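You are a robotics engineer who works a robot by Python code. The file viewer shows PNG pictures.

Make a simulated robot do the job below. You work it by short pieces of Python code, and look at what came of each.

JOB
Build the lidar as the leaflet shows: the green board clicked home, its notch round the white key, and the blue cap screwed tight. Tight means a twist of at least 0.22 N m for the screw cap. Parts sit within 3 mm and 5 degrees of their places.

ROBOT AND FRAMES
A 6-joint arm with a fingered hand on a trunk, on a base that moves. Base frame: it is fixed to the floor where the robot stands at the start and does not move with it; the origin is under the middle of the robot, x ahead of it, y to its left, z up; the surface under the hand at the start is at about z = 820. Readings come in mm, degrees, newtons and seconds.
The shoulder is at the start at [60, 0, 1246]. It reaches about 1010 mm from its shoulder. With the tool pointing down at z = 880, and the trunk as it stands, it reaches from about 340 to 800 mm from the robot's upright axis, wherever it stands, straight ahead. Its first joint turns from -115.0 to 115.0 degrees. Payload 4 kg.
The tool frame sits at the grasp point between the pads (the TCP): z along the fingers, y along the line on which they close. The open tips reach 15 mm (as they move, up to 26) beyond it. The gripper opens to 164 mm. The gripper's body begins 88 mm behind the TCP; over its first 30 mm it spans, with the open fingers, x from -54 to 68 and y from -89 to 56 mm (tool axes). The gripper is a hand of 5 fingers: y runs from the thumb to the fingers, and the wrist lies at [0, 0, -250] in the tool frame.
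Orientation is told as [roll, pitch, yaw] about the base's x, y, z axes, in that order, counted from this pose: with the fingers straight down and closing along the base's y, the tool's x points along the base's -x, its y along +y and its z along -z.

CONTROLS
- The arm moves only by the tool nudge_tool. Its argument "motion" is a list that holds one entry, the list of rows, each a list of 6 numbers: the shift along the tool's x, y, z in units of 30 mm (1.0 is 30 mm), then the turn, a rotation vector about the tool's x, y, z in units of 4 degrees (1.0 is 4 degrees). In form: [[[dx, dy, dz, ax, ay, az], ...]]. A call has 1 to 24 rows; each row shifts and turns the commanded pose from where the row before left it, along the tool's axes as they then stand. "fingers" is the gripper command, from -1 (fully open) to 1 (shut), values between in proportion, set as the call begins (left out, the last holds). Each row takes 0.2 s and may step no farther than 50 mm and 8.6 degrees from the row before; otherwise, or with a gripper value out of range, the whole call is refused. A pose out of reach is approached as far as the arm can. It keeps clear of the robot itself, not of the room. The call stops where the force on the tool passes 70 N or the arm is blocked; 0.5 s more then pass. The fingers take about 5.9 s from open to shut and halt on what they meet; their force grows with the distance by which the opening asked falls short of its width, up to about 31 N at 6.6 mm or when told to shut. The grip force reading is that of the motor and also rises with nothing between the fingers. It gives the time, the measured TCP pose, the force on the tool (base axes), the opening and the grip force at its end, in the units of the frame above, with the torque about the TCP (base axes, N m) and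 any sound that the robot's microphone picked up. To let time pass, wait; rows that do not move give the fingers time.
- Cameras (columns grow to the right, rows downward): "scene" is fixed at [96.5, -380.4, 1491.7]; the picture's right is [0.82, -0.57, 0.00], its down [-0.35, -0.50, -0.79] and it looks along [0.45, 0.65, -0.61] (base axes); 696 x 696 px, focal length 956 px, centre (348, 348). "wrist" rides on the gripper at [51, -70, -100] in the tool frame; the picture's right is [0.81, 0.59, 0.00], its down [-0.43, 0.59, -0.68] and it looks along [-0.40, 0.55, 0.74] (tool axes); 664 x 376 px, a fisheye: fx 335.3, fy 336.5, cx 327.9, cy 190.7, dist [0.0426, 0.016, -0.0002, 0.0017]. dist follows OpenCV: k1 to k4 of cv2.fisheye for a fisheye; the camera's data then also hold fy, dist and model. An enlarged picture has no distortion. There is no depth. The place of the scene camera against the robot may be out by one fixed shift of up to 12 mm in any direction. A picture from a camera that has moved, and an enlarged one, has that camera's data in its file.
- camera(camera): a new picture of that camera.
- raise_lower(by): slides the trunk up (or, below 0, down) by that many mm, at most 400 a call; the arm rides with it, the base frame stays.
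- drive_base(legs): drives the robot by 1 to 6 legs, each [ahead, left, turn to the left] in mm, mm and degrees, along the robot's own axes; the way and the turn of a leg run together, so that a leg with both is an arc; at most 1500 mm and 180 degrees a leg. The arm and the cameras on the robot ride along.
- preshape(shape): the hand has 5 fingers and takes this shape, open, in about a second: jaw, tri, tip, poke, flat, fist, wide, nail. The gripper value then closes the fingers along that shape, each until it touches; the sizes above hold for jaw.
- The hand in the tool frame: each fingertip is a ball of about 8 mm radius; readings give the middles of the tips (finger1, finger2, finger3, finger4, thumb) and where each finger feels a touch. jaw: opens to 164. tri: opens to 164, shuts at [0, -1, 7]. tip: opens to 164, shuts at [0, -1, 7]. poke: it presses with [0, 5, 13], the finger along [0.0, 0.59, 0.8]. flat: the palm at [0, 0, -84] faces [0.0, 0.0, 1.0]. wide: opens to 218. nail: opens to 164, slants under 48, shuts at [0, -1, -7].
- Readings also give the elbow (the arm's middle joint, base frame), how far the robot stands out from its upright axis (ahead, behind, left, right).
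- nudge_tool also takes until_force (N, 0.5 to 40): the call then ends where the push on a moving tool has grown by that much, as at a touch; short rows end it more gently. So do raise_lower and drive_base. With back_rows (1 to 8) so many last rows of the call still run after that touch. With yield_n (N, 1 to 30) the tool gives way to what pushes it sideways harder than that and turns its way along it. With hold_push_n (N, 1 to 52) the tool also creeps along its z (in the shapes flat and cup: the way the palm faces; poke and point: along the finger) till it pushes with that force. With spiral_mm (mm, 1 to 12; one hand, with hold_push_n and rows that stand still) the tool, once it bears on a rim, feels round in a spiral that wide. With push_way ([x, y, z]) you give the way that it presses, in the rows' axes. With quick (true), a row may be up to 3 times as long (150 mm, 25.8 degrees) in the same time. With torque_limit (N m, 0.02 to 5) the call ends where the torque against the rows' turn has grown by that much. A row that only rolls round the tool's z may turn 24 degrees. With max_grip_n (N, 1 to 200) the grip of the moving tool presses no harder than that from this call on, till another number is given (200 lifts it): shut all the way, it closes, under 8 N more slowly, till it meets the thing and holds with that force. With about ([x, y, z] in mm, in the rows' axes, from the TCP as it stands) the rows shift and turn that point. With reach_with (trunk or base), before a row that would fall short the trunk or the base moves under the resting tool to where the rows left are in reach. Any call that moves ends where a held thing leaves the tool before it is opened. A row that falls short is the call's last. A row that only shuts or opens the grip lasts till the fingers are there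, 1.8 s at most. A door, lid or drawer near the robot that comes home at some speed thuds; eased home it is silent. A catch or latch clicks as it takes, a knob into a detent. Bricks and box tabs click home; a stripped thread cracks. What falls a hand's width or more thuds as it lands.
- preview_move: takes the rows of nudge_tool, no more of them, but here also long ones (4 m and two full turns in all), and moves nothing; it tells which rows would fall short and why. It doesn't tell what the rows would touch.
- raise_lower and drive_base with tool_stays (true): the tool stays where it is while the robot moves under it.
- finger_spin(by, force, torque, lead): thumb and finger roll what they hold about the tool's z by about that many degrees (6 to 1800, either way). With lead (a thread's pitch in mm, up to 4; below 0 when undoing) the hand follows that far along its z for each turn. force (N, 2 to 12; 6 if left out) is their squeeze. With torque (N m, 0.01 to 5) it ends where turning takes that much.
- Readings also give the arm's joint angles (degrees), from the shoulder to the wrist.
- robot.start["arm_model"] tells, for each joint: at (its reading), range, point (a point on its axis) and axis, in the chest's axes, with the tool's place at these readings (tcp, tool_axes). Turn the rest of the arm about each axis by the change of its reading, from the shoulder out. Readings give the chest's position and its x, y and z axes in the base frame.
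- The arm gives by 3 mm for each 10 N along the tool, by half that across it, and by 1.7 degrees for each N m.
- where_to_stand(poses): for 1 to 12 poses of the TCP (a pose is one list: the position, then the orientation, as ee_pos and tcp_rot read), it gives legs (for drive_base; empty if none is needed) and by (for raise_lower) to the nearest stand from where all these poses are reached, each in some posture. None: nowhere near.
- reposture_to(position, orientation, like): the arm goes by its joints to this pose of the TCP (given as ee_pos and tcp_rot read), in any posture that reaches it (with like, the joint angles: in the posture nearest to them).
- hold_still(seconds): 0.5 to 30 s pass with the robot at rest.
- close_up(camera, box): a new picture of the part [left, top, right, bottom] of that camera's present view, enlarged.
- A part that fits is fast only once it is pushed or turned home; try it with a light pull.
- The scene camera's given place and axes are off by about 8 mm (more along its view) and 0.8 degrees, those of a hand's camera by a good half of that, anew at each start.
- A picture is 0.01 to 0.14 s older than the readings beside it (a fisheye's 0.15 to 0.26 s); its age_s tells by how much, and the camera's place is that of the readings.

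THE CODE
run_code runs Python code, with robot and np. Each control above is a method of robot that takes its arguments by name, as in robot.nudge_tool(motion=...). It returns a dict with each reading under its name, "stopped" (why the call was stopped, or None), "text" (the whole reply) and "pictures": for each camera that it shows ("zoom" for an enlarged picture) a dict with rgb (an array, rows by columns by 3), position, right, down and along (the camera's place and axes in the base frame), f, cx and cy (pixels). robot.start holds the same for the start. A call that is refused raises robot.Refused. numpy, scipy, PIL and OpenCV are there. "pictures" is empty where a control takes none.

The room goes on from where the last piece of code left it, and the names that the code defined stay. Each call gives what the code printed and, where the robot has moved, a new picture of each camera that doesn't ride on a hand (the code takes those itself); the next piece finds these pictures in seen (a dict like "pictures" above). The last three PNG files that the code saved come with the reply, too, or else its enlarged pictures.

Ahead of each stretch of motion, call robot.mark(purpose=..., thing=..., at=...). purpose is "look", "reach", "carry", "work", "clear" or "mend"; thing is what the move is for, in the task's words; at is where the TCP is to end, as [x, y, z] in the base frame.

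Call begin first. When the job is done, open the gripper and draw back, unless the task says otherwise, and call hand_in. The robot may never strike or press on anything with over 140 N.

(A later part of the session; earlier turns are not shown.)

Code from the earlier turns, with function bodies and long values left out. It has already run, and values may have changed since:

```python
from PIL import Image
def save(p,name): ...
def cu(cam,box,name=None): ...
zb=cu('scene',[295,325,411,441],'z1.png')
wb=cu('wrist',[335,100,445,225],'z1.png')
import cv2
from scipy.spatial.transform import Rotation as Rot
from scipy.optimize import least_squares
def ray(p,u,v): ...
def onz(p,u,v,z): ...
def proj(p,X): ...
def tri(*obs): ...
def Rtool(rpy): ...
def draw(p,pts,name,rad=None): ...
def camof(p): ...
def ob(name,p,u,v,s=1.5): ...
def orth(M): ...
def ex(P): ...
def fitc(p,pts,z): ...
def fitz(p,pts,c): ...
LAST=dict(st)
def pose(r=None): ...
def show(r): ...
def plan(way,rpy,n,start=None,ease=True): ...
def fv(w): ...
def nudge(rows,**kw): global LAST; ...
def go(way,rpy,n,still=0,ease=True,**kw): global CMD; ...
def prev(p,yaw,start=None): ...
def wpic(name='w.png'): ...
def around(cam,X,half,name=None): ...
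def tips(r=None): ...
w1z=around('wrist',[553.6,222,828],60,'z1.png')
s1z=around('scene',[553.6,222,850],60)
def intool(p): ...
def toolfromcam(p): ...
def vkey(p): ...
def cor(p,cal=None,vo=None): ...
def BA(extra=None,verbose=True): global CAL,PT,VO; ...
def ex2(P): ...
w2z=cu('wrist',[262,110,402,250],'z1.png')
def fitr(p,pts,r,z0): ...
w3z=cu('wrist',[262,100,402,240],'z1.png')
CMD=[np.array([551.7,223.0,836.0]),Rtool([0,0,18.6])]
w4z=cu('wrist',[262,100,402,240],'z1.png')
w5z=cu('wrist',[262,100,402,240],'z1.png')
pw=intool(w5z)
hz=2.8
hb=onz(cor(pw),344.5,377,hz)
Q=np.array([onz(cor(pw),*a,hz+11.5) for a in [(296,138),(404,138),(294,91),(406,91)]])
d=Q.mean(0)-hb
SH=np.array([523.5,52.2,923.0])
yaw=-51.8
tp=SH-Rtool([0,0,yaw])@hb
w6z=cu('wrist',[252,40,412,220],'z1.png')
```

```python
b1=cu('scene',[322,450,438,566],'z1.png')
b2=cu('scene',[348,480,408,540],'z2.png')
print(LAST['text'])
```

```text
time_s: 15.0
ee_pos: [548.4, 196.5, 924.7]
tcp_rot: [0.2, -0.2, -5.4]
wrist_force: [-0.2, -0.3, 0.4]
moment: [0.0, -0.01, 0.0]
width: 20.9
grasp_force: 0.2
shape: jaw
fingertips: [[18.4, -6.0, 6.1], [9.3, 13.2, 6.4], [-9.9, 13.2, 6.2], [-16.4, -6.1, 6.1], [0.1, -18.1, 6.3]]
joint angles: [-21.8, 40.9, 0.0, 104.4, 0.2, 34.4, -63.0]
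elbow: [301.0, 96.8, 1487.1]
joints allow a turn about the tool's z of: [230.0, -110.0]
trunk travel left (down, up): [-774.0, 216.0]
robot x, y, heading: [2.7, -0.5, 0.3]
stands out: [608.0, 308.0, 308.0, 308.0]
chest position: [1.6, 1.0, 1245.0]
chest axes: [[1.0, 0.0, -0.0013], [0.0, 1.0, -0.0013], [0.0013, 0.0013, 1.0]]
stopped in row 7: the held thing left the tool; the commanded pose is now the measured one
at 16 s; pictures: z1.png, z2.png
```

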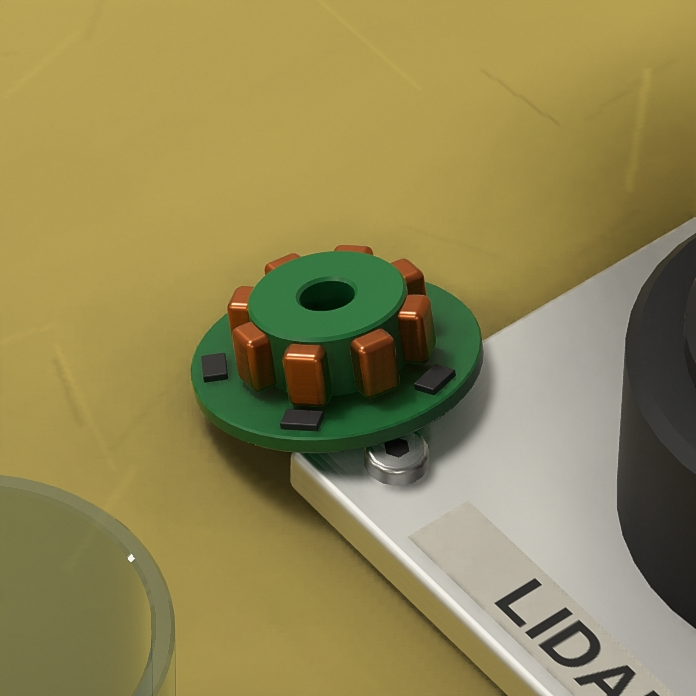

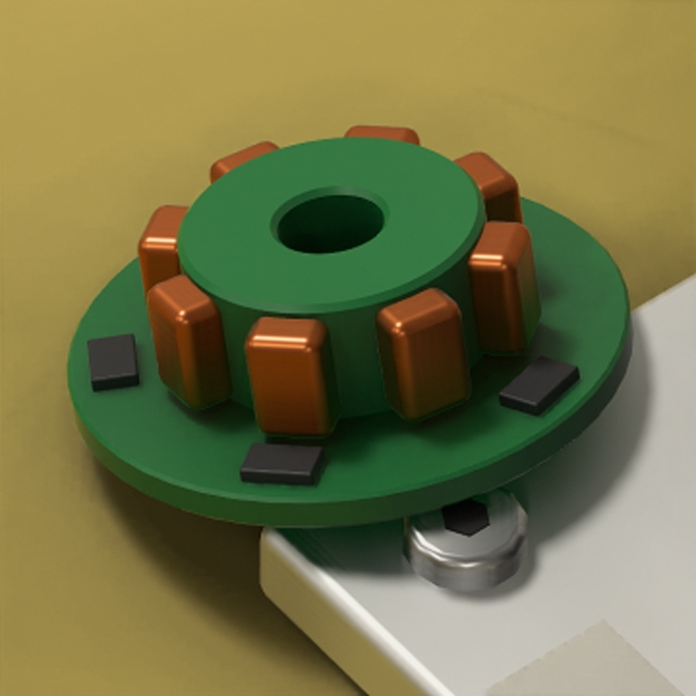

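```python
B=PT['board']
for p,ps in ((w1z,[(153,290),(200,197),(300,140),(450,146),(530,195),(568,255),(360,527),(270,513),(450,512)]),(w2z,[(91,215),(110,300),(160,355),(572,215),(555,300),(505,353),(250,33),(420,32)])):
    hub=fitc(p,[(247,398),(490,401),(368,289),(366,504)] if p is w1z else [(198,305),(469,302),(333,197),(333,405)],B[2])
    print(hub,fitz(p,ps,hub[0]),B[2])
def circ(c,n,h,r,N=180):
    n=n/np.linalg.norm(n);u=np.cross([0,1,0],n);u/=np.linalg.norm(u);v=np.cross(n,u);t=np.linspace(0,2*np.pi,N,endpoint=False)
    return c+n*h+r*(np.outer(np.cos(t),u)+np.outer(np.sin(t),v))
def cres(p,c,n,h,r,pts):
    n=n/np.linalg.norm(n);out=[]
    for u,v in pts:
        o,d=ray(cor(p),u,v);X=o+d*((c+n*h-o)@n)/(d@n);out.append(np.linalg.norm(X-c-n*h)-r)
    return out
def overlay(p,cs,name):
    im=p['rgb'].copy()
    for C in cs:
        for u,v in proj(cor(p),C):
            if 0<=u<im.shape[1]-1 and 0<=v<im.shape[0]-1: im[int(round(v)),int(round(u))]=(255,0,255)
    Image.fromarray(im).save(name)
E2=[(b2,0,11.9,[(182,238),(330,138),(479,205),(300,303),(400,284),(230,170),(430,153)]),
    (b2,0,4.64,[(270,226),(390,213),(330,186),(328,254)]),
    (b2,-11.5,22.85,[(68,365),(100,292),(631,310),(590,235),(300,503),(450,478),(560,416),(150,466)]),
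    (b2,-14.5,22.85,[(310,527),(480,490),(150,490)])]
def nrm(x): return np.array([x[3],x[4],1])/np.linalg.norm([x[3],x[4],1])
def fb(x,E):
    r=[]
    for p,h,rr,pts in E: r+=cres(p,x[:3],nrm(x),h,rr,pts)
    r.append((circ(x[:3],nrm(x),-14.5,23)[:,2].min()-821.0)*0.5)
    return r
s=least_squares(fb,[468,120,840,0,0.2],args=(E2,));xb=s.x;print(xb,np.degrees(np.arctan(xb[3:])),np.array(s.fun))
overlay(b2,[circ(xb[:3],nrm(xb),h,r,600) for _,h,r,_ in E2],'z1.png')
def onplane(p,u,v,c,n):
    o,d=ray(cor(p),u,v);return o+d*((c-o)@n)/(d@n)
for uv in [(113,357),(283,459),(540,380)]:
    d=onplane(b2,*uv,xb[:3]-10.3*nrm(xb),nrm(xb))-(xb[:3]-10.3*nrm(xb));print('chip',np.degrees(np.arctan2(d[1],d[0])),np.linalg.norm(d))
for uv in [(180,296),(287,331),(420,305),(500,238)]:
    d=onplane(b2,*uv,xb[:3]-1*nrm(xb),nrm(xb))-(xb[:3]-1*nrm(xb));print('coil',np.degrees(np.arctan2(d[1],d[0])),np.linalg.norm(d))
for uv in [(320,189),(181,228)]:
    d=onz(cor(wb),*uv,B[2]-10.3)-B;print('chip before',np.degrees(np.arctan2(d[1],d[0]))+107)
```

```text
(array([551.07, 223.51]), np.float64(11.86), 0.01) (np.float64(824.8), (array([551.25, 223.47]), np.float64(22.33), 0.18)) 835.5757151849243
(array([551.08, 223.26]), np.float64(11.67), 0.02) (np.float64(825.7), (array([550.98, 223.29]), np.float64(22.05), 0.19)) 835.5757151849243
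[479.92 123.92 840.55   0.04   0.29] [ 2.15 15.97] [ 0.1  -0.08  0.06  0.7   0.49 -0.1  -0.56  0.26  0.17 -0.12  0.96 -0.12
  0.12 -0.02  0.13  0.47  0.2  -0.7  -0.62 -0.66 -1.24 -1.14 -0.38]
chip 149.1483052442215 18.922891276103496
chip -141.63310792583573 19.07362152920851
chip -69.16269927686696 18.855431835809316
coil 177.83841788844003 14.527390341769543
coil -139.96575375031858 15.078823913737095
coil -96.53691140981189 14.624874607087445
coil -51.42720536312385 14.106047911949384
chip before 249.72581046983882
chip before 108.91797587811101
at 16 s; pictures: z1.png
```

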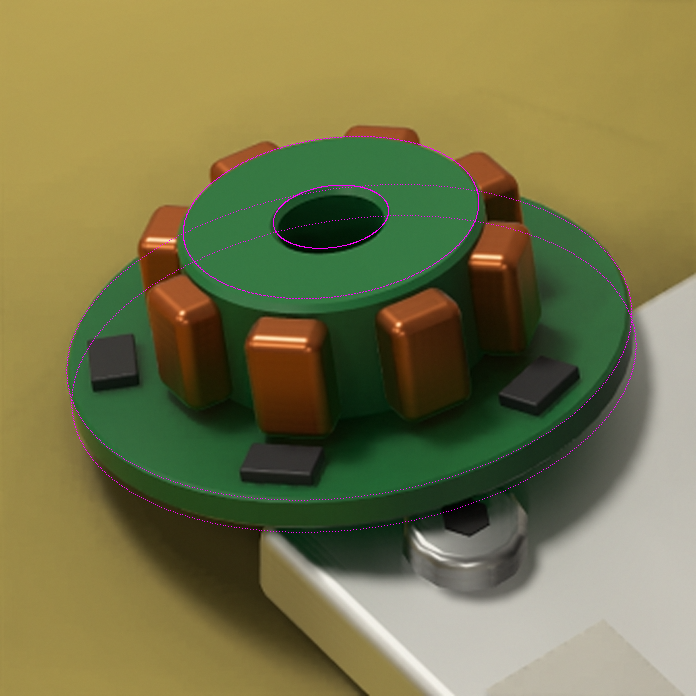

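```python
from scipy.ndimage import map_coordinates,gaussian_filter
def crop(p,box,name,k=4):
    x0,y0,x1,y1=box
    q=dict(p);q['rgb']=cv2.resize(p['rgb'][y0:y1,x0:x1],None,fx=k,fy=k,interpolation=cv2.INTER_CUBIC)
    q['f']=p['f']*k;q['cx']=(p['cx']-x0+0.5)*k-0.5;q['cy']=(p['cy']-y0+0.5)*k-0.5
    if name: save(q,name)
    return q
q1=crop(s1z,(210,350,490,580),None,4)
up=np.array([0,0,1.]);c=onz(cor(s1z),347.5,416,B[2]);print(c)
overlay(q1,[circ(c,up,h,r,700) for h,r in ((0,11.9),(0,4.64),(-10.5,22.1),(-13.2,22.5))],'z1.png')
c=np.array([551.07,223.45,B[2]])
overlay(crop(w1z,(130,100,600,550),None,2),[circ(c,up,h,r,700) for h,r in ((0,11.9),(0,4.64),(-10.5,22.1),(-13.2,22.5))],'z2.png')
E2=[(b2,0,11.9,E2[0][3]),(b2,0,4.7,E2[1][3]),(b2,-10.5,22.1,[(300,501),(450,476),(560,414),(150,464)]),(b2,-10.9,22.5,[(68,365),(100,292),(631,310),(590,235)]),(b2,-13.2,22.5,E2[3][3])]
def fb(x,E,w=0.5):
    r=[]
    for p,h,rr,pts in E: r+=cres(p,x[:3],nrm(x),h,rr,pts)
    r.append((circ(x[:3],nrm(x),-13.5,22.5)[:,2].min()-821.3)*w)
    return r
s=least_squares(fb,xb,args=(E2,));xb=s.x;print(xb,np.degrees(np.arctan(xb[3:])),np.array(s.fun))
overlay(b2,[circ(xb[:3],nrm(xb),h,r,600) for _,h,r,_ in E2],'z3.png')
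```

```text
[551.11 223.06 835.58]
[479.81 123.8  840.13   0.01   0.25] [ 0.62 14.15] [ 0.06 -0.09  0.07 -0.71 -0.71  0.03 -0.38  0.16  0.12  0.26 -0.15  0.8
  0.67  0.18  0.08  0.18 -0.17  0.4  -0.13  0.12 -0.29 -0.28  0.12]
at 16 s; pictures: z1.png, z2.png, z3.png
```

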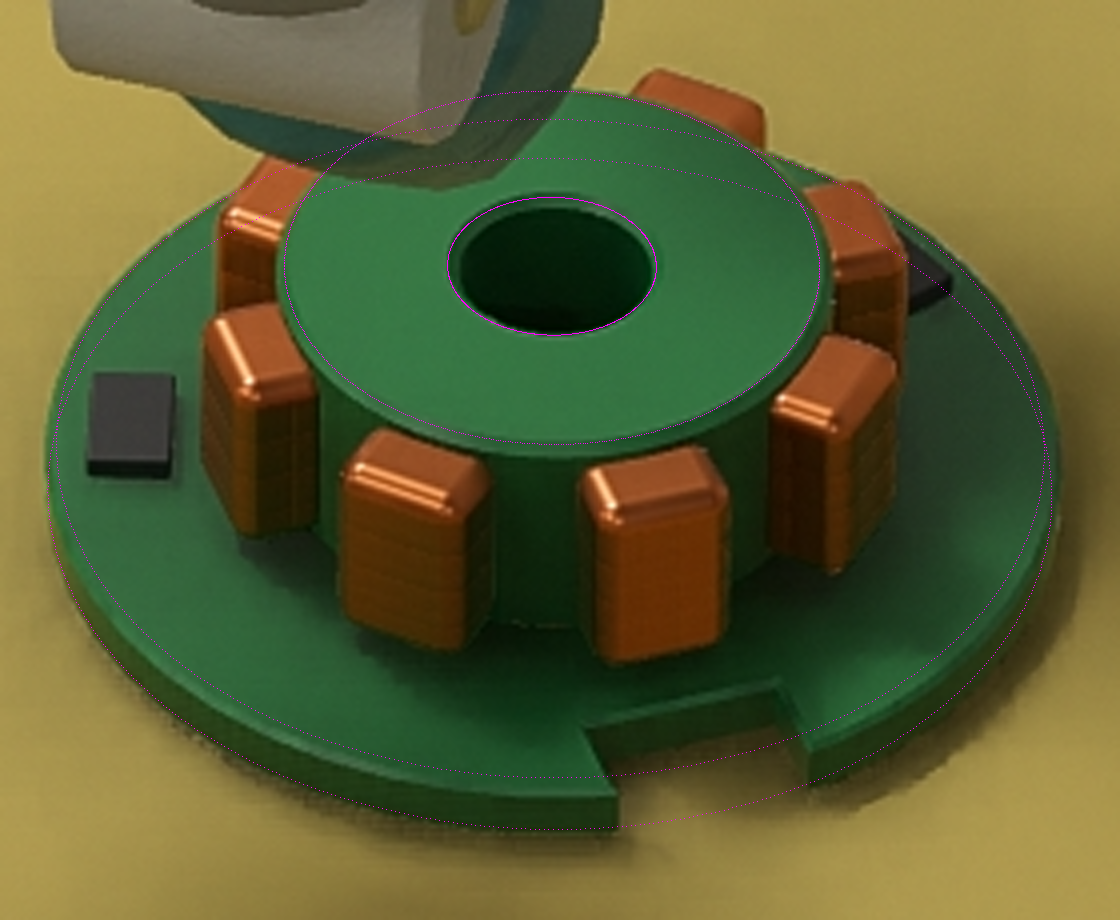

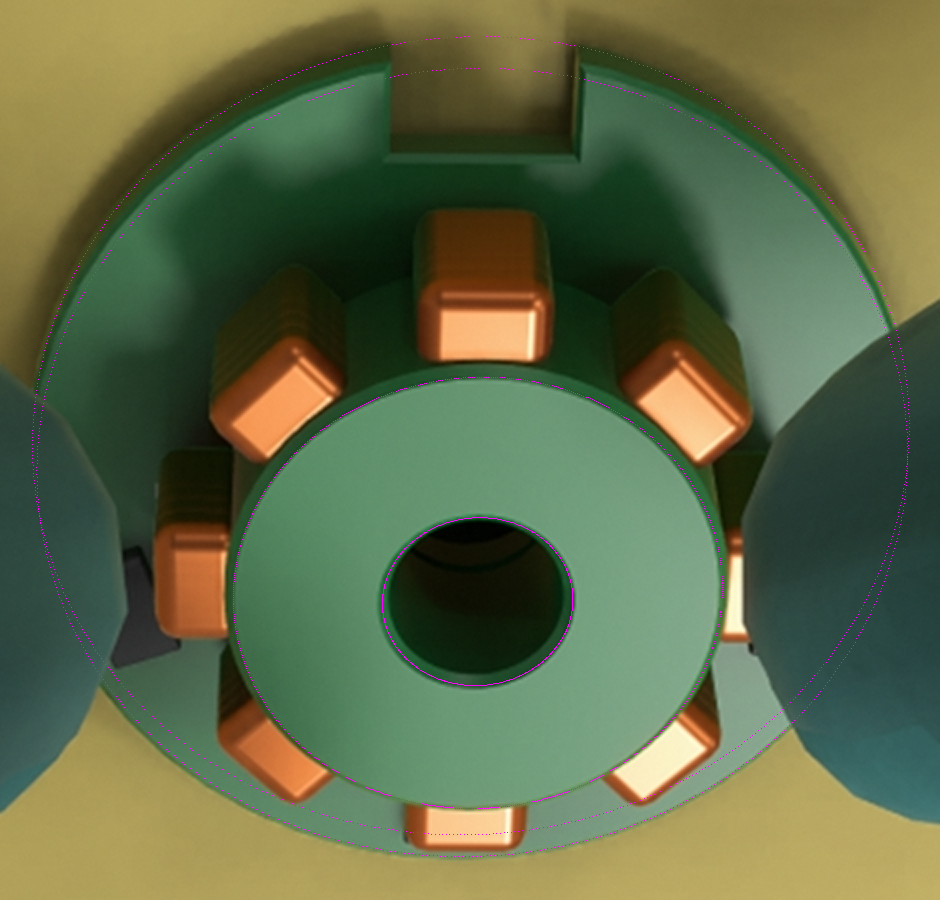

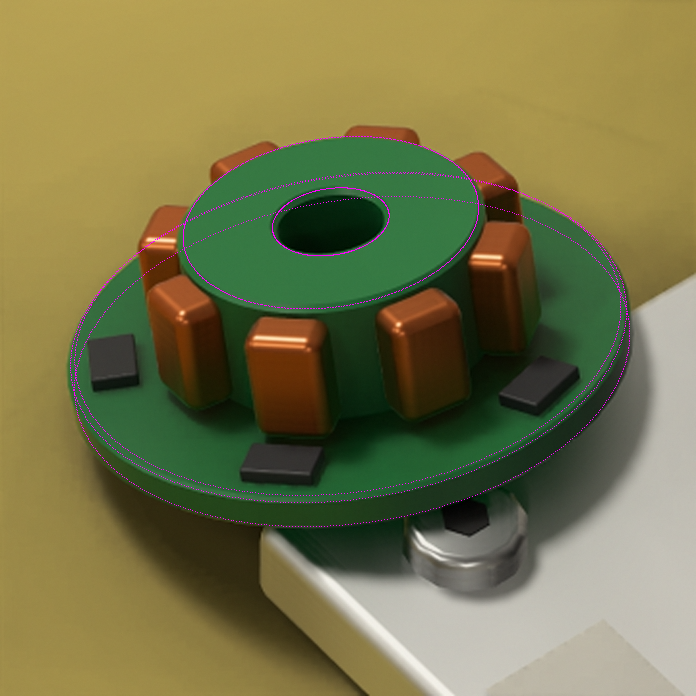

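```python
def Rn(n,yaw):
    n=np.array(n)/np.linalg.norm(n);ax=np.cross([0,0,1],n);s=np.linalg.norm(ax)
    return (Rot.from_rotvec(ax/s*np.arcsin(s)).as_matrix() if s>1e-9 else np.eye(3))@Rtool([0,0,yaw])
def prof(n):
    v=np.minimum(1,np.minimum((np.arange(n)+0.7)/min(5,0.25*n),(n-np.arange(n)-0.5)/min(6,0.3*n)));return np.cumsum(v)/v.sum()
def plan2(way,y0,y1,n,n0=(0,0,1),n1=(0,0,1)):
    p0,Ra=CMD;P=np.array([p0]+[np.array(w,float) for w in way])
    t=np.linspace(0,1,400);Q=np.repeat(P[None],400,0)
    while Q.shape[1]>1: Q=Q[:,:-1]*(1-t)[:,None,None]+Q[:,1:]*t[:,None,None]
    Q=Q[:,0];L=np.r_[0,np.cumsum(np.linalg.norm(np.diff(Q,axis=0),axis=1))]
    rows=[];p,R=p0,Ra;ends=[]
    for si in prof(n):
        pn=np.array([np.interp(si*L[-1],L,Q[:,k]) for k in range(3)])
        Rb=Rn(np.array(n0)*(1-si)+np.array(n1)*si,y0+(y1-y0)*si)
        rows.append([float(x) for x in np.r_[R.T@(pn-p)/30,np.degrees(Rot.from_matrix(R.T@Rb).as_rotvec())/4]]);p,R=pn,Rb;ends.append([p,R])
    a=np.array(rows);print('max step',np.linalg.norm(a[:,:3],axis=1).max()*30,np.linalg.norm(a[:,3:],axis=1).max()*4)
    return rows,ends
cb_=np.array([479.8,123.8,840.3]);nb=np.array([0.018,0.265,1]);nb/=np.linalg.norm(nb)
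hov=cb_+nb*48
rows,ends=plan2([[505,170,945],cb_+nb*95,hov],-5.4,-194.5,28,n1=nb)
print(robot.preview_move(motion=[rows[:24]])['text'])
robot.mark(purpose='mend',thing='green board',at=list(hov))
r=nudge(rows[:20],fingers=fv(44));CMD=ends[19]
w7=wpic('w7.png')
w7z=around('wrist',cb_,55,'z1.png')
if not r['stopped']:
    r=nudge(rows[20:]);CMD=ends[-1]
w8=wpic(None)
w8z=cu('wrist',[267,55,397,185],'z2.png');print(toolfromcam(w8z),CMD[0])
```

```text
max step 5.233736848827424 8.356374405641308
every row is in reach
fingertips at the last pose, as now bent (base frame): [[493.0, 140.0, 887.0], [487.0, 127.0, 889.0], [474.0, 128.0, 889.0], [470.0, 141.0, 886.0], [481.0, 148.0, 885.0]]
{'stopped': None, 'time_s': 20.0, 'ee_pos': [484.3, 144.5, 912.3], 'tcp_rot': [9.8, -6.0, -153.5], 'wrist_force': [-0.6, -0.4, -0.9], 'moment': [-0.02, -0.04, 0.01], 'width': 43.4, 'grasp_force': 0.1, 'shape': 'jaw', 'fingertips': [[28.7, -8.4, 7.7], [16.8, 25.3, 6.8], [-16.5, 23.9, 7.5], [-28.9, -8.5, 7.1], [0.1, -29.6, 6.3]], 'joint angles': [-24.4, 38.0, 0.0, 114.7, -18.0, 34.2, 102.9], "joints allow a turn about the tool's z of": [70.0, -270.0], 'robot x, y, heading': [2.7, -0.5, 0.3], 'chest position': [1.7, 1.3, 1245.1]}
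{'stopped': None, 'time_s': 21.9, 'ee_pos': [480.5, 134.7, 887.3], 'tcp_rot': [14.8, 2.7, 165.7], 'wrist_force': [-0.2, 0.1, 0.7], 'moment': [-0.01, 0.0, -0.04], 'width': 43.4, 'grasp_force': 0.1, 'shape': 'jaw', 'fingertips': [[28.7, -8.4, 7.7], [16.8, 25.3, 6.8], [-16.5, 23.9, 7.5], [-28.9, -8.5, 7.1], [0.1, -29.6, 6.3]], 'joint angles': [-25.1, 42.0, 0.0, 113.5, -23.7, 34.1, 150.6], "joints allow a turn about the tool's z of": [20.0, -320.0], 'robot x, y, heading': [2.7, -0.5, 0.3], 'chest position': [1.7, 1.4, 1245.1]}
(array([481.36, 137.67, 886.83]), array([ 14.77,   2.72, 165.61])) [480.64 136.09 886.69]
at 22 s; pictures: scene, w7.png, z1.png, z2.png
```

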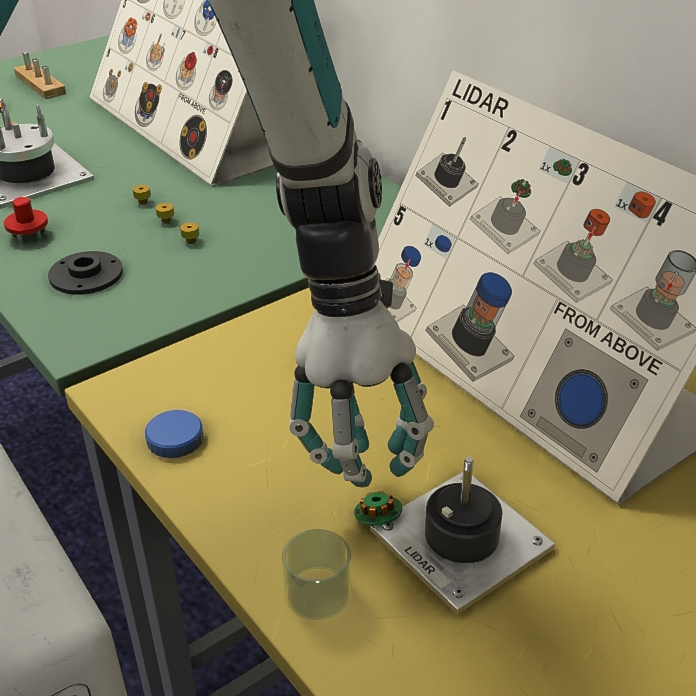

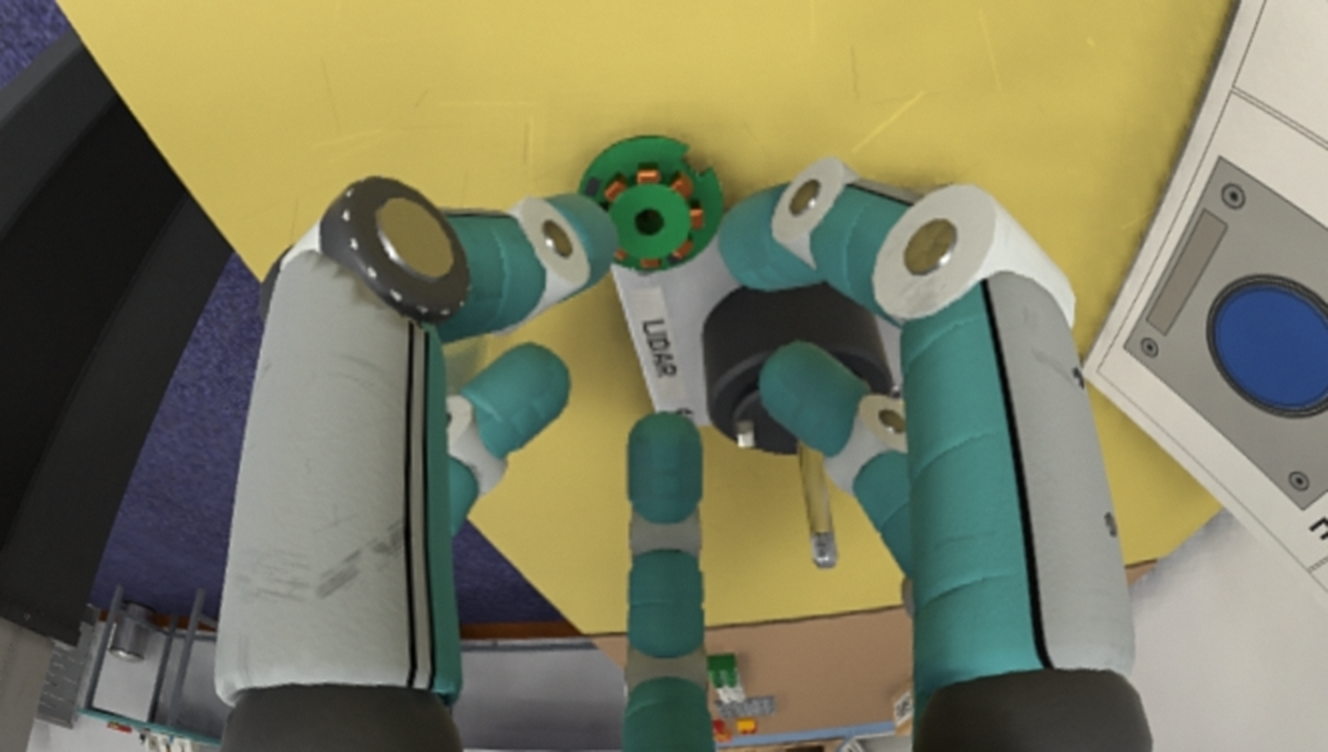

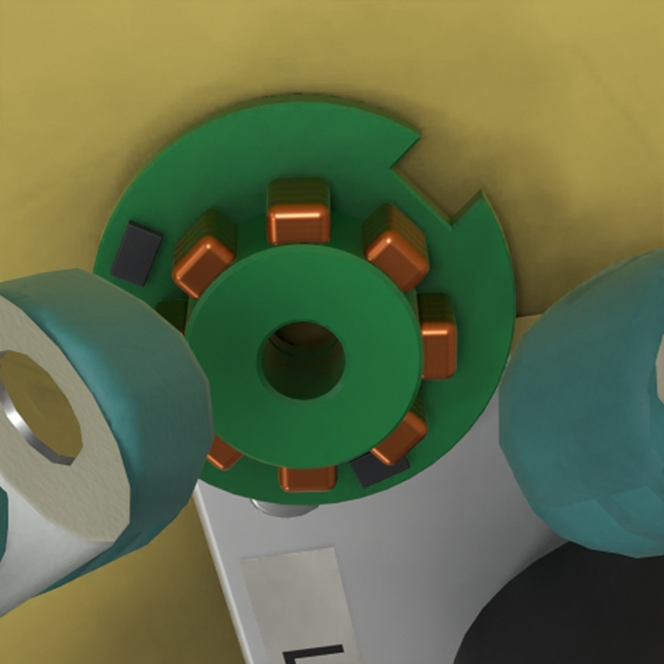

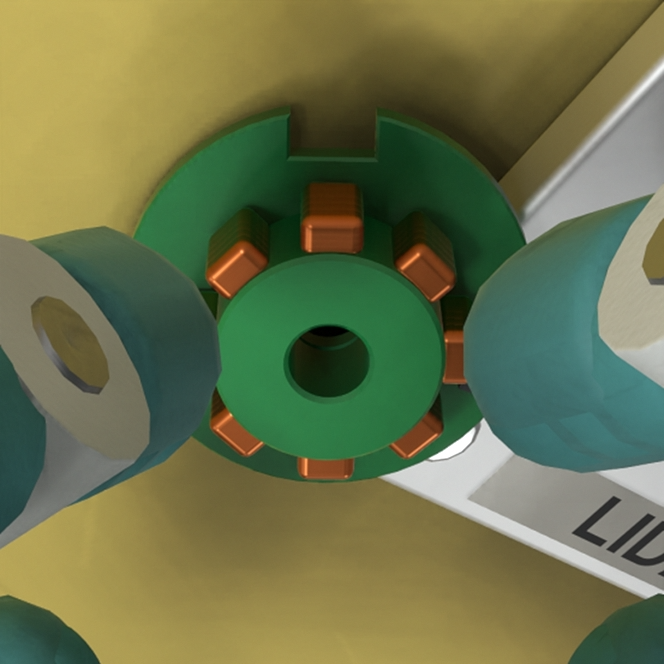

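```python
ob('board2',b2,330,220,3);ob('board2',w7z,302,361,2);ob('board2',w8z,328,362,2)
ob('shaft',w7,412,281,0.7)
s8z=around('scene',CMD[0]+[0,0,-15],58);T8=CMD[0]+(CMD[1]@np.array(LAST['fingertips']).T).T
sol=BA(ex2)
draw(cor(s8z),T8,'z1.png',8.7)
c2=PT['board2']
E3=[(w7z,-11.3,22.7,[(515,295),(487,410),(420,474),(310,502),(240,493),(100,255)]),(w7z,-11,22.3,[(300,103),(200,128),(400,130),(130,195)]),
    (w8z,-11.3,22.7,[(326,481),(250,468),(400,468)]),(w8z,-11,22.3,[(286,119),(380,122),(200,157),(470,167),(150,213)]),
    (b2,-11.3,22.7,[(68,365),(100,292),(631,310),(590,235),(300,503),(450,478),(560,416),(150,466)])]
for E in (E3[:2],E3[2:4],E3[4:],E3):
    s=least_squares(lambda t:fb(np.r_[c2,t],E,0),[0,0.25]);print(np.degrees(np.arctan(s.x)),np.std(s.fun))
nb=nrm(np.r_[c2,s.x]);print(nb,circ(c2,nb,-14,22.7)[:,2].min())
p,R=CMD;print('hub in cmd tool',R.T@(c2-p))
overlay(w8z,[circ(c2,nb,h,r,500) for h,r in((0,11.9),(0,4.7),(-11,22.3),(-13.7,22.7))],'z2.png')
```

```text
cal [ 7.88 -1.14  6.81  0.45 -0.5   0.35 -2.72 -1.44 -1.86  0.12  0.31  0.07] sd [2.27 1.96 3.15 0.13 0.15 0.17 0.47 0.52 0.92 0.16 0.16 0.19] cost 24.493794315077867 160
[(array([ 463. ,   -2.8, 1196.2]), array([-0.32, -0.05, -0.17, -0.  ,  0.02, -0.02])), (array([497.5, 249.9, 993.3]), array([ 1.94,  0.64,  0.53, -0.01, -0.04,  0.09])), (array([524.8, 142.4, 939.8]), array([ 0.29, -0.19, -0.09, -0.01, -0.01, -0.01])), (array([528.4, 140. , 985.9]), array([ 0.25, -0.64, -0.2 , -0.02, -0.  , -0.02])), (array([549.7, 215.9, 968.1]), array([-0.4 , -0.47,  0.57, -0.03,  0.02, -0.  ]))]
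board [550.05 222.57 836.44] [0.61 1.01 1.34]
board2 [478.92 123.44 840.15] [0.42 0.47 0.71]
c1 [461.36 108.69 827.77] [0.84 1.08 1.81]
c2 [584.27  -4.89 827.77] [1.32 0.92 1.81]
cap [369.72 325.17 838.6 ] [0.87 1.18 1.22]
chip [534.48 232.75 828.06] [0.81 1.29 1.61]
head [575.73 339.11 849.39] [1.36 2.37 2.25]
key [501.05  49.94 875.56] [0.92 0.93 1.96]
s1 [472.63  96.84 833.  ] [0.64 0.73 1.34]
s2 [572.03   5.59 832.99] [0.99 0.74 1.34]
s3 [567.87 100.99 832.99] [0.85 0.78 1.34]
s4 [476.8    1.42 832.99] [0.83 0.74 1.34]
scr [580.44 252.46 822.63] [0.85 1.17 1.29]
scr2 [507.14 238.17 822.63] [0.79 1.13 1.29]
scr3 [551.71 266.97 822.63] [0.9  1.27 1.29]
scr4 [530.85 324.23 822.63] [0.97 1.47 1.29]
shaft [522.34  51.61 922.35] [0.54 0.57 0.71]
[-0.28 16.47] 0.1749906367431743
[ 1.81 15.67] 0.04973246231604212
[ 1.49 15.14] 0.33957828872694407
[ 1.21 15.89] 0.30533009671326605
[0.02 0.27 0.96] 820.455270089503
hub in cmd tool [-0.78  0.51 48.25]
at 22 s; pictures: z1.png, z2.png
```

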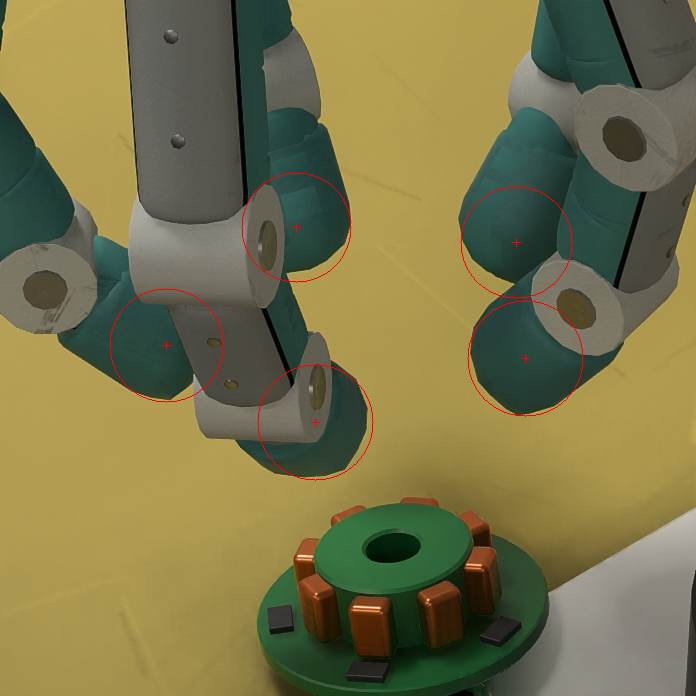

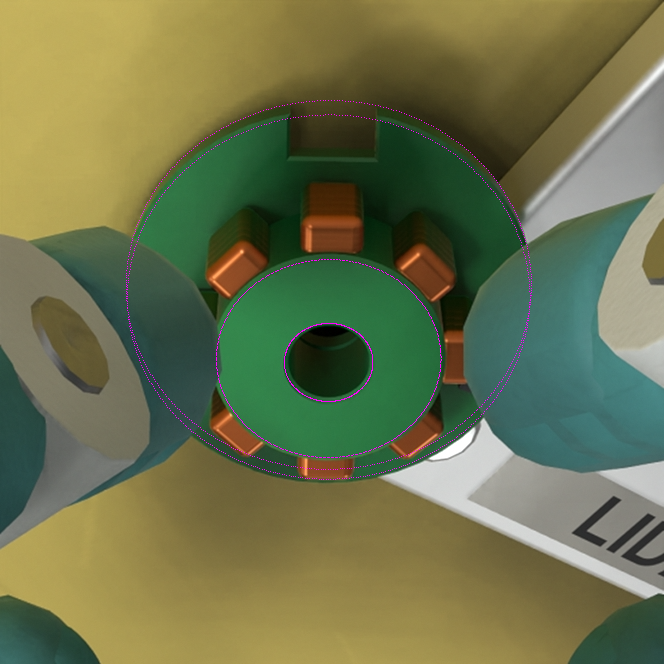

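```python
nb=np.array([np.tan(np.radians(1.3)),np.tan(np.radians(15.7)),1]);nb/=np.linalg.norm(nb)
tg=c2+nb*6.0
robot.mark(purpose='mend',thing='green board',at=list(tg))
r=go([c2+nb*25,tg],Rn(nb,-194.5),8,fingers=fv(40))
w9z=cu('wrist',[262,110,402,250],'z1.png');print(toolfromcam(w9z),tg)
s9z=around('scene',c2,58);draw(cor(s9z),tips(),'z2.png',8.7)
```

```text
{'stopped': None, 'time_s': 23.8, 'ee_pos': [478.2, 125.4, 847.1], 'tcp_rot': [15.4, 2.5, 165.8], 'wrist_force': [0.3, 0.5, 0.4], 'moment': [0.0, 0.02, 0.0], 'width': 40.1, 'grasp_force': 0.1, 'shape': 'jaw', 'fingertips': [[26.1, -7.8, 6.5], [16.4, 23.3, 7.2], [-17.5, 22.5, 5.7], [-26.4, -9.6, 6.8], [-0.6, -27.5, 6.5]], 'joint angles': [-24.2, 47.7, 0.0, 111.9, -26.9, 30.9, 153.3], "joints allow a turn about the tool's z of": [20.0, -320.0], 'robot x, y, heading': [2.7, -0.5, 0.3], 'chest position': [1.9, 1.4, 1245.1]}
(array([480.07, 127.31, 846.4 ]), array([ 15.29,   2.44, 165.75])) [479.05 125.07 845.92]
at 24 s; pictures: scene, z1.png, z2.png
```

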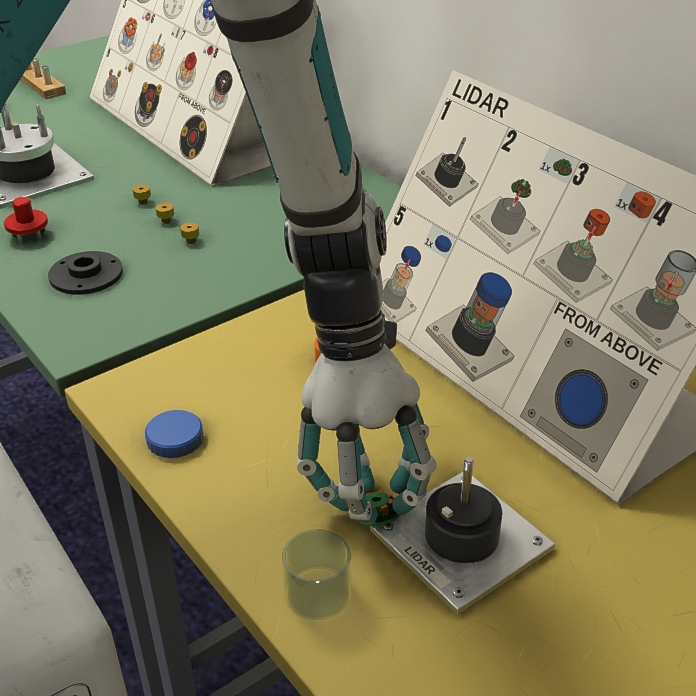

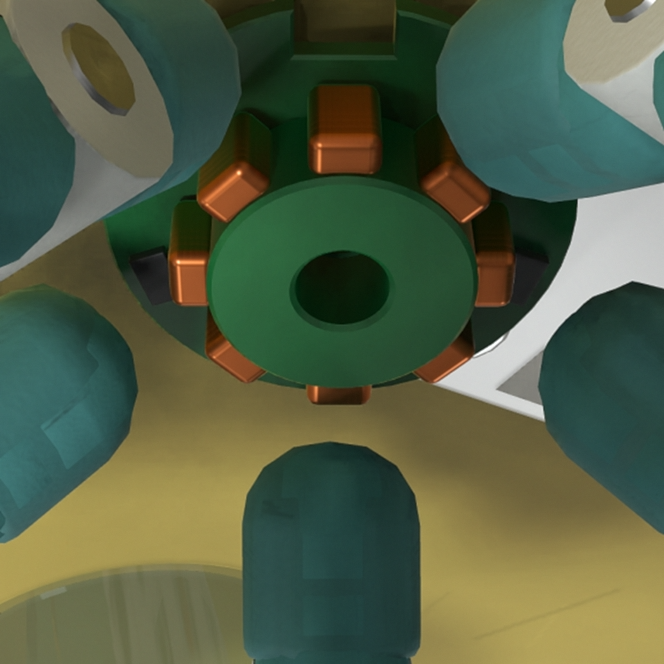

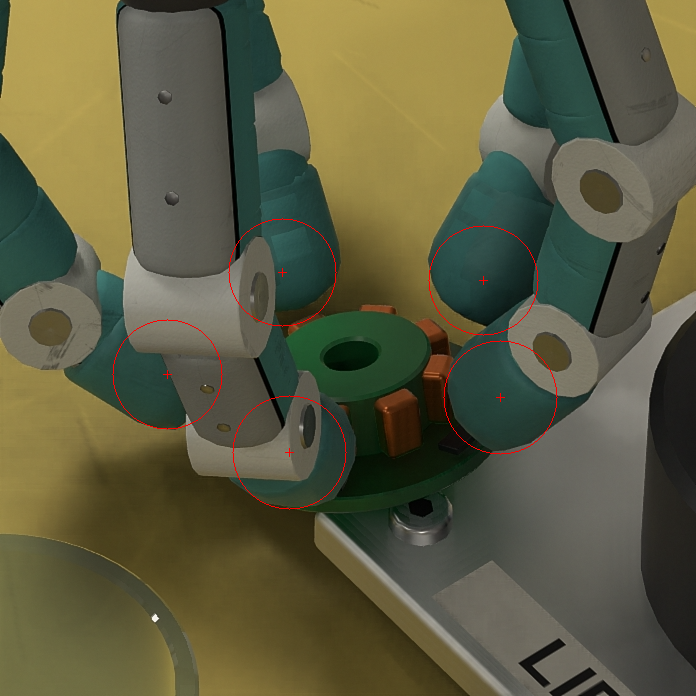

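```python
def span(p,y0,y1):
    im=p['rgb'].astype(float);m=(im[...,0]-im[...,1])/(im.sum(2)+10)
    prof_=m[y0:y1].mean(0);idx=np.where(prof_>0.06)[0];a,b=idx[0],idx[-1]
    fa=a-(prof_[a]-0.06)/(prof_[a]-prof_[a-1]);fb_=b+(prof_[b]-0.06)/(prof_[b]-prof_[b+1])
    return fa,fb_,(y0+y1)/2
for nm,p,yy,hole in(('w2',w2z,(285,310),(334,307)),('w3',w3z,(362,388),(339,386)),('w5',w5z,(352,378),(344.5,377)),('w9',w9z,(268,293),(342,290))):
    a,b,y=span(p,*yy);q=cor(intool(p))
    z=least_squares(lambda z:[np.linalg.norm(onz(q,a,y,z[0]+2)-onz(q,b,y,z[0]+2))-31.0],[5.]).x[0]
    print(nm,round(a,1),round(b,1),round(b-a,1),p['f'],p['cx'],p['cy'],onz(q,*hole,z))
for nm,p,yy in(('s1z',s1z,(415,425)),):
    a,b,y=span(dict(p,rgb=np.where(np.arange(696)[None,:,None]>0,p['rgb'],0)[:,240:460]),*yy);print(a,b)
pts=[onz(cor(w1z),*uv,PT['board'][2]-2)-PT['board'] for uv in [(208,405),(362,525)]];print([np.linalg.norm(x[:2]) for x in pts])
print(fitc(w1z,[(247,398),(490,401),(368,289),(366,504)],PT['board'][2]),fitc(zb,[(417,545),(557,546),(487,499),(487,591)],PT['board'][2]))
```

```text
w2 156.6 511.6 355.0 1544.9 311.9 383.6 [ 1.9  -2.77  2.16]
w3 160.1 532.0 371.9 1535.4 311.9 431.3 [ 3.62 -4.65 -4.85]
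w5 168.2 527.7 359.5 1535.4 311.9 431.3 [ 2.67 -2.38 -0.91]
w9 168.3 513.3 345.0 1544.9 311.9 383.6 [ 1.71 -1.17  6.22]
23.748501187808653 197.65244654979463
[np.float64(15.930016876786118), np.float64(16.169537089245964)]
(array([550.06, 222.81]), np.float64(11.94), 0.01) (array([550.27, 222.14]), np.float64(12.05), 0.01)
at 24 s; pictures: none, as the robot has not moved
```

```python
tg=CMD[0]+CMD[1]@np.array([0.2,1.0,3.6])
robot.mark(purpose='mend',thing='green board',at=list(tg))
r=go([tg],CMD[1],3,ease=False,until_force=2.5)
w10z=cu('wrist',[262,110,402,250],'z1.png');print(toolfromcam(w10z),tg)
s10z=around('scene',c2,58);draw(cor(s10z),tips(),'z2.png',8.7)
```

```text
{'stopped': None, 'time_s': 24.7, 'ee_pos': [478.8, 123.9, 845.1], 'tcp_rot': [15.4, 2.5, 165.8], 'wrist_force': [0.4, 0.1, -0.2], 'moment': [0.05, -0.01, 0.02], 'width': 40.1, 'grasp_force': 0.0, 'shape': 'jaw', 'fingertips': [[26.1, -7.8, 6.5], [16.4, 23.3, 7.2], [-17.5, 22.5, 5.7], [-26.4, -9.6, 6.8], [-0.6, -27.5, 6.5]], 'joint angles': [-23.9, 48.0, 0.0, 111.9, -27.3, 30.6, 153.4], "joints allow a turn about the tool's z of": [20.0, -320.0], 'robot x, y, heading': [2.7, -0.5, 0.3], 'chest position': [1.8, 1.4, 1245.1]}
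(array([479.75, 124.58, 844.73]), array([ 15.42,   2.44, 165.71])) [478.91 123.11 842.74]
at 25 s; pictures: scene, z1.png, z2.png
```

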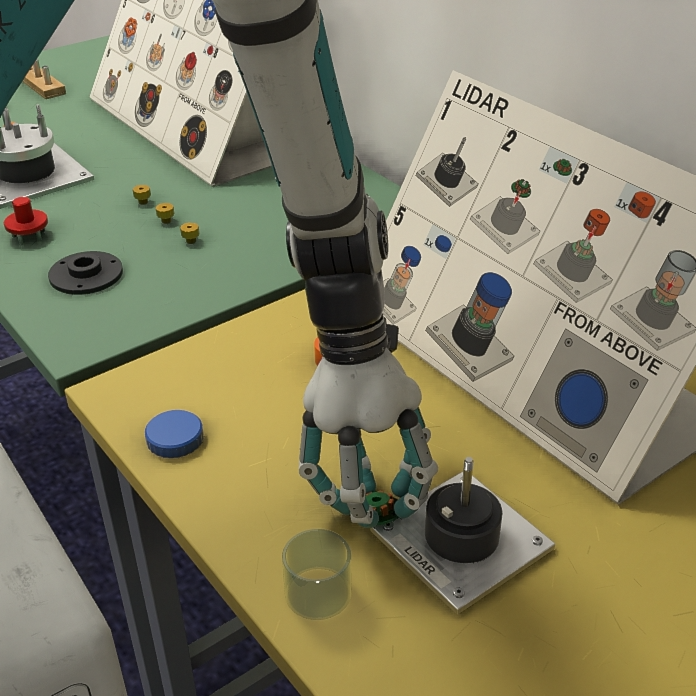

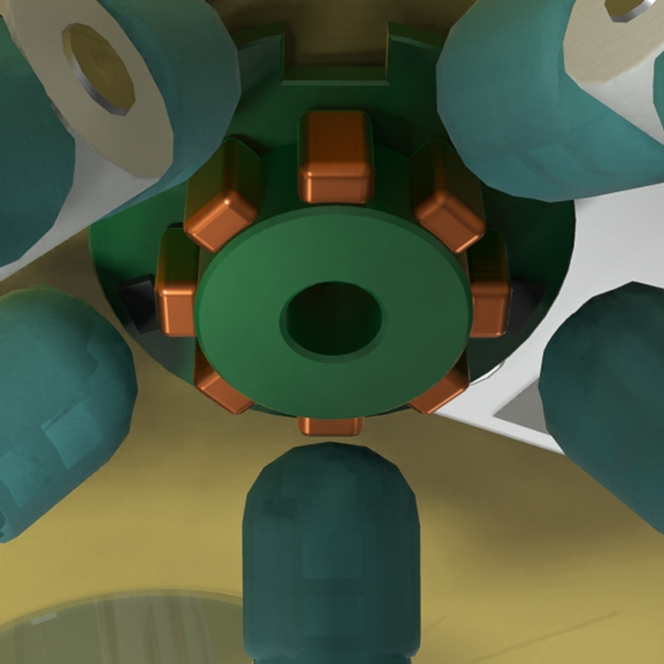

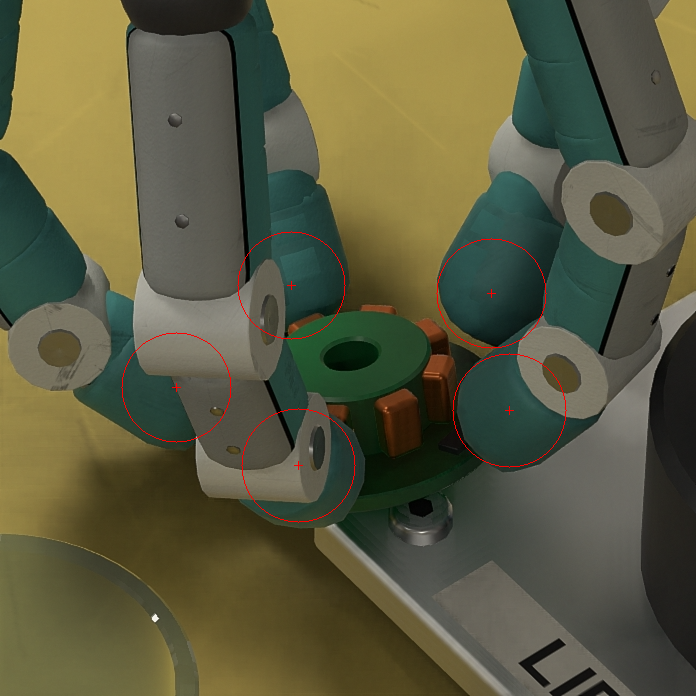

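```python
r=nudge([[0]*6]*4,fingers=1,max_grip_n=16)
w11z=cu('wrist',[262,110,402,250],'z1.png');print(toolfromcam(w11z))
s11z=around('scene',c2,58,'z2.png')
print(np.linalg.norm(np.array(r['fingertips'])[:,:2],axis=1),[None if t is None else round(np.hypot(*t[:2]),1) for t in r.get('touch',[])])
```

```text
{'stopped': None, 'time_s': 26.7, 'ee_pos': [478.7, 123.8, 845.0], 'tcp_rot': [15.4, 2.5, 165.8], 'wrist_force': [1.1, -0.1, -0.4], 'mean force': [0.06, 0.2, 0.06], 'moment': [-0.02, 0.0, 0.01], 'width': 27.7, 'grasp_force': 15.4, 'shape': 'jaw', 'fingertips': [[19.7, -6.0, 6.4], [11.1, 17.2, 6.0], [-12.0, 16.9, 6.0], [-19.8, -5.7, 4.9], [0.0, -20.3, 7.3]], 'touch': [[14.6, -4.9, 5.7], [10.0, 13.1, 5.6], [-9.3, 12.6, 5.4], [-14.6, -5.9, 5.2], [1.3, -16.0, 6.7]], 'joint angles': [-23.9, 48.0, 0.0, 111.9, -27.3, 30.6, 153.4], "joints allow a turn about the tool's z of": [20.0, -320.0], 'robot x, y, heading': [2.7, -0.5, 0.3], 'chest position': [1.9, 1.4, 1245.1]}
(array([479.66, 124.56, 844.75]), array([ 15.43,   2.43, 165.72]))
[20.59 20.47 20.73 20.6  20.3 ] [np.float64(15.4), np.float64(16.5), np.float64(15.7), np.float64(15.7), np.float64(16.1)]
at 27 s; pictures: scene, z1.png, z2.png
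```

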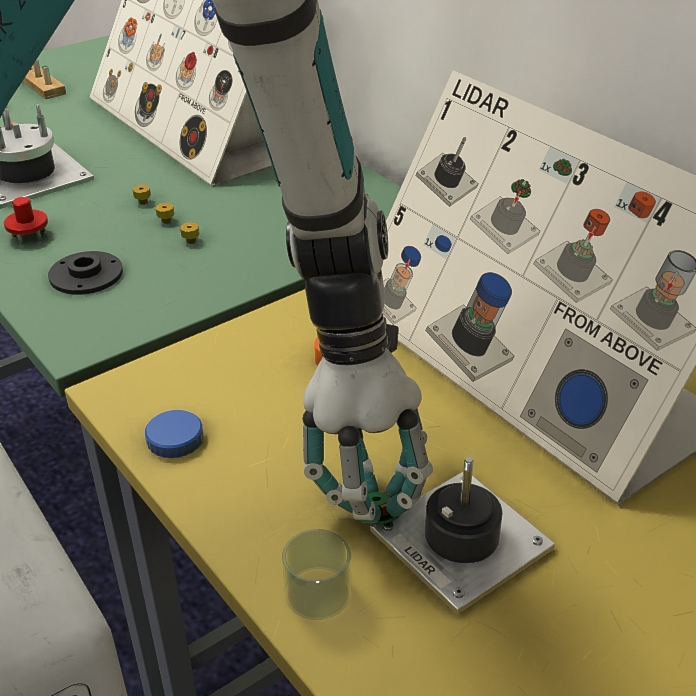

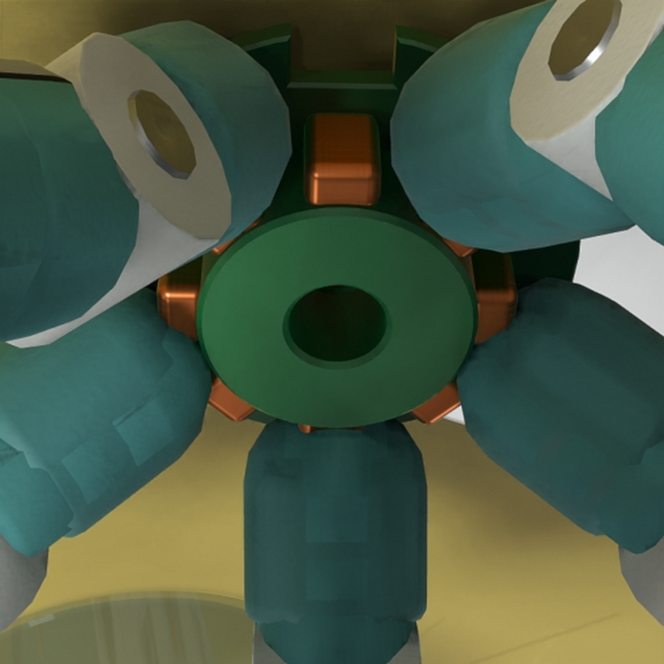

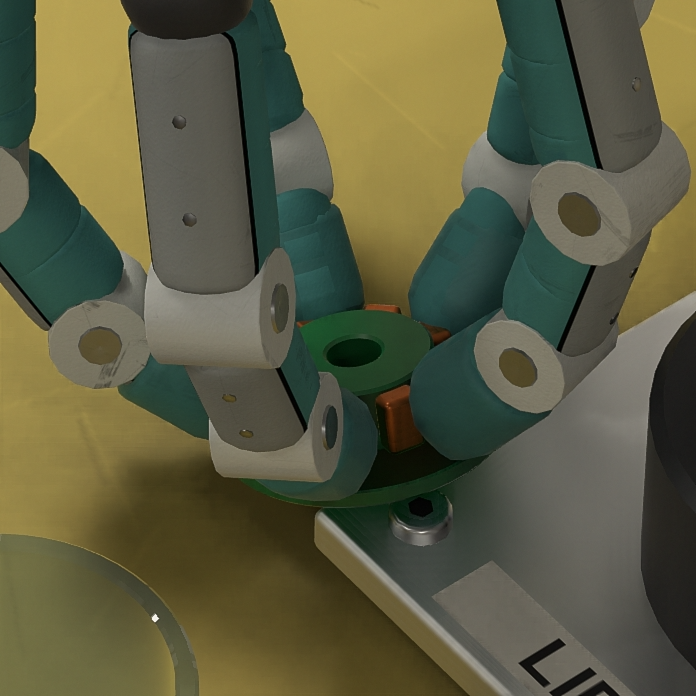

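```python
SH=np.array([522.4,51.6,922.4])
tp=np.array([522.4,51.6,950.])
rows,ends=plan2([[480,140,930],[483,120,985],[522.4,51.6,985],tp],-194.5,-52.5,24,n0=nb)
print(np.array([np.r_[np.linalg.norm(e[0][:2]-SH[:2]),e[0][2]] for e in ends]).T)
robot.mark(purpose='carry',thing='green board',at=list(tp))
r=nudge(rows);CMD=ends[-1] if not r['stopped'] else [*pose()]
w12=wpic()
w12z=cu('wrist',[262,110,402,250],'z1.png');print(toolfromcam(w12z))
s12z=around('scene',[522.4,51.6,925],58,'z2.png')
```

```text
max step 10.632898886936903 7.6406603918351506
[[ 83.93  84.46  85.24  86.15  86.99  87.45  87.36  86.6   85.06  82.58
   78.99  74.15  67.94  60.37  51.54  41.73  31.29  20.7   11.48   5.1
    1.64   0.32   0.02   0.  ]
 [844.2  847.75 853.42 861.2  871.13 881.73 892.35 902.95 913.46 923.79
  933.8  943.26 951.88 959.32 965.22 969.27 971.18 970.64 967.58 962.85
  957.74 953.53 950.89 950.  ]]
{'stopped': None, 'time_s': 32.1, 'ee_pos': [521.9, 52.0, 951.9], 'tcp_rot': [-0.1, -0.3, -52.4], 'wrist_force': [-0.2, 0.1, 0.2], 'moment': [0.02, -0.03, 0.02], 'width': 28.2, 'grasp_force': 15.6, 'shape': 'jaw', 'fingertips': [[20.1, -7.7, 6.3], [11.9, 17.5, 6.3], [-12.0, 16.9, 6.0], [-19.0, -8.5, 5.8], [0.0, -20.3, 7.3]], 'touch': [[15.9, -5.6, 5.6], [11.3, 12.5, 7.8], [-8.7, 13.3, 5.5], [-13.2, -8.0, 6.1], [1.7, -17.0, 6.8]], 'joint angles': [-6.5, 31.4, 0.0, 116.8, -0.6, 31.6, -30.6], "joints allow a turn about the tool's z of": [200.0, -140.0], 'robot x, y, heading': [2.7, -0.5, 0.3], 'chest position': [1.8, 0.7, 1245.1]}
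(array([521.68,  53.49, 952.17]), array([ -0.15,  -0.39, -52.4 ]))
at 32 s; pictures: scene, w.png, z1.png, z2.png
```

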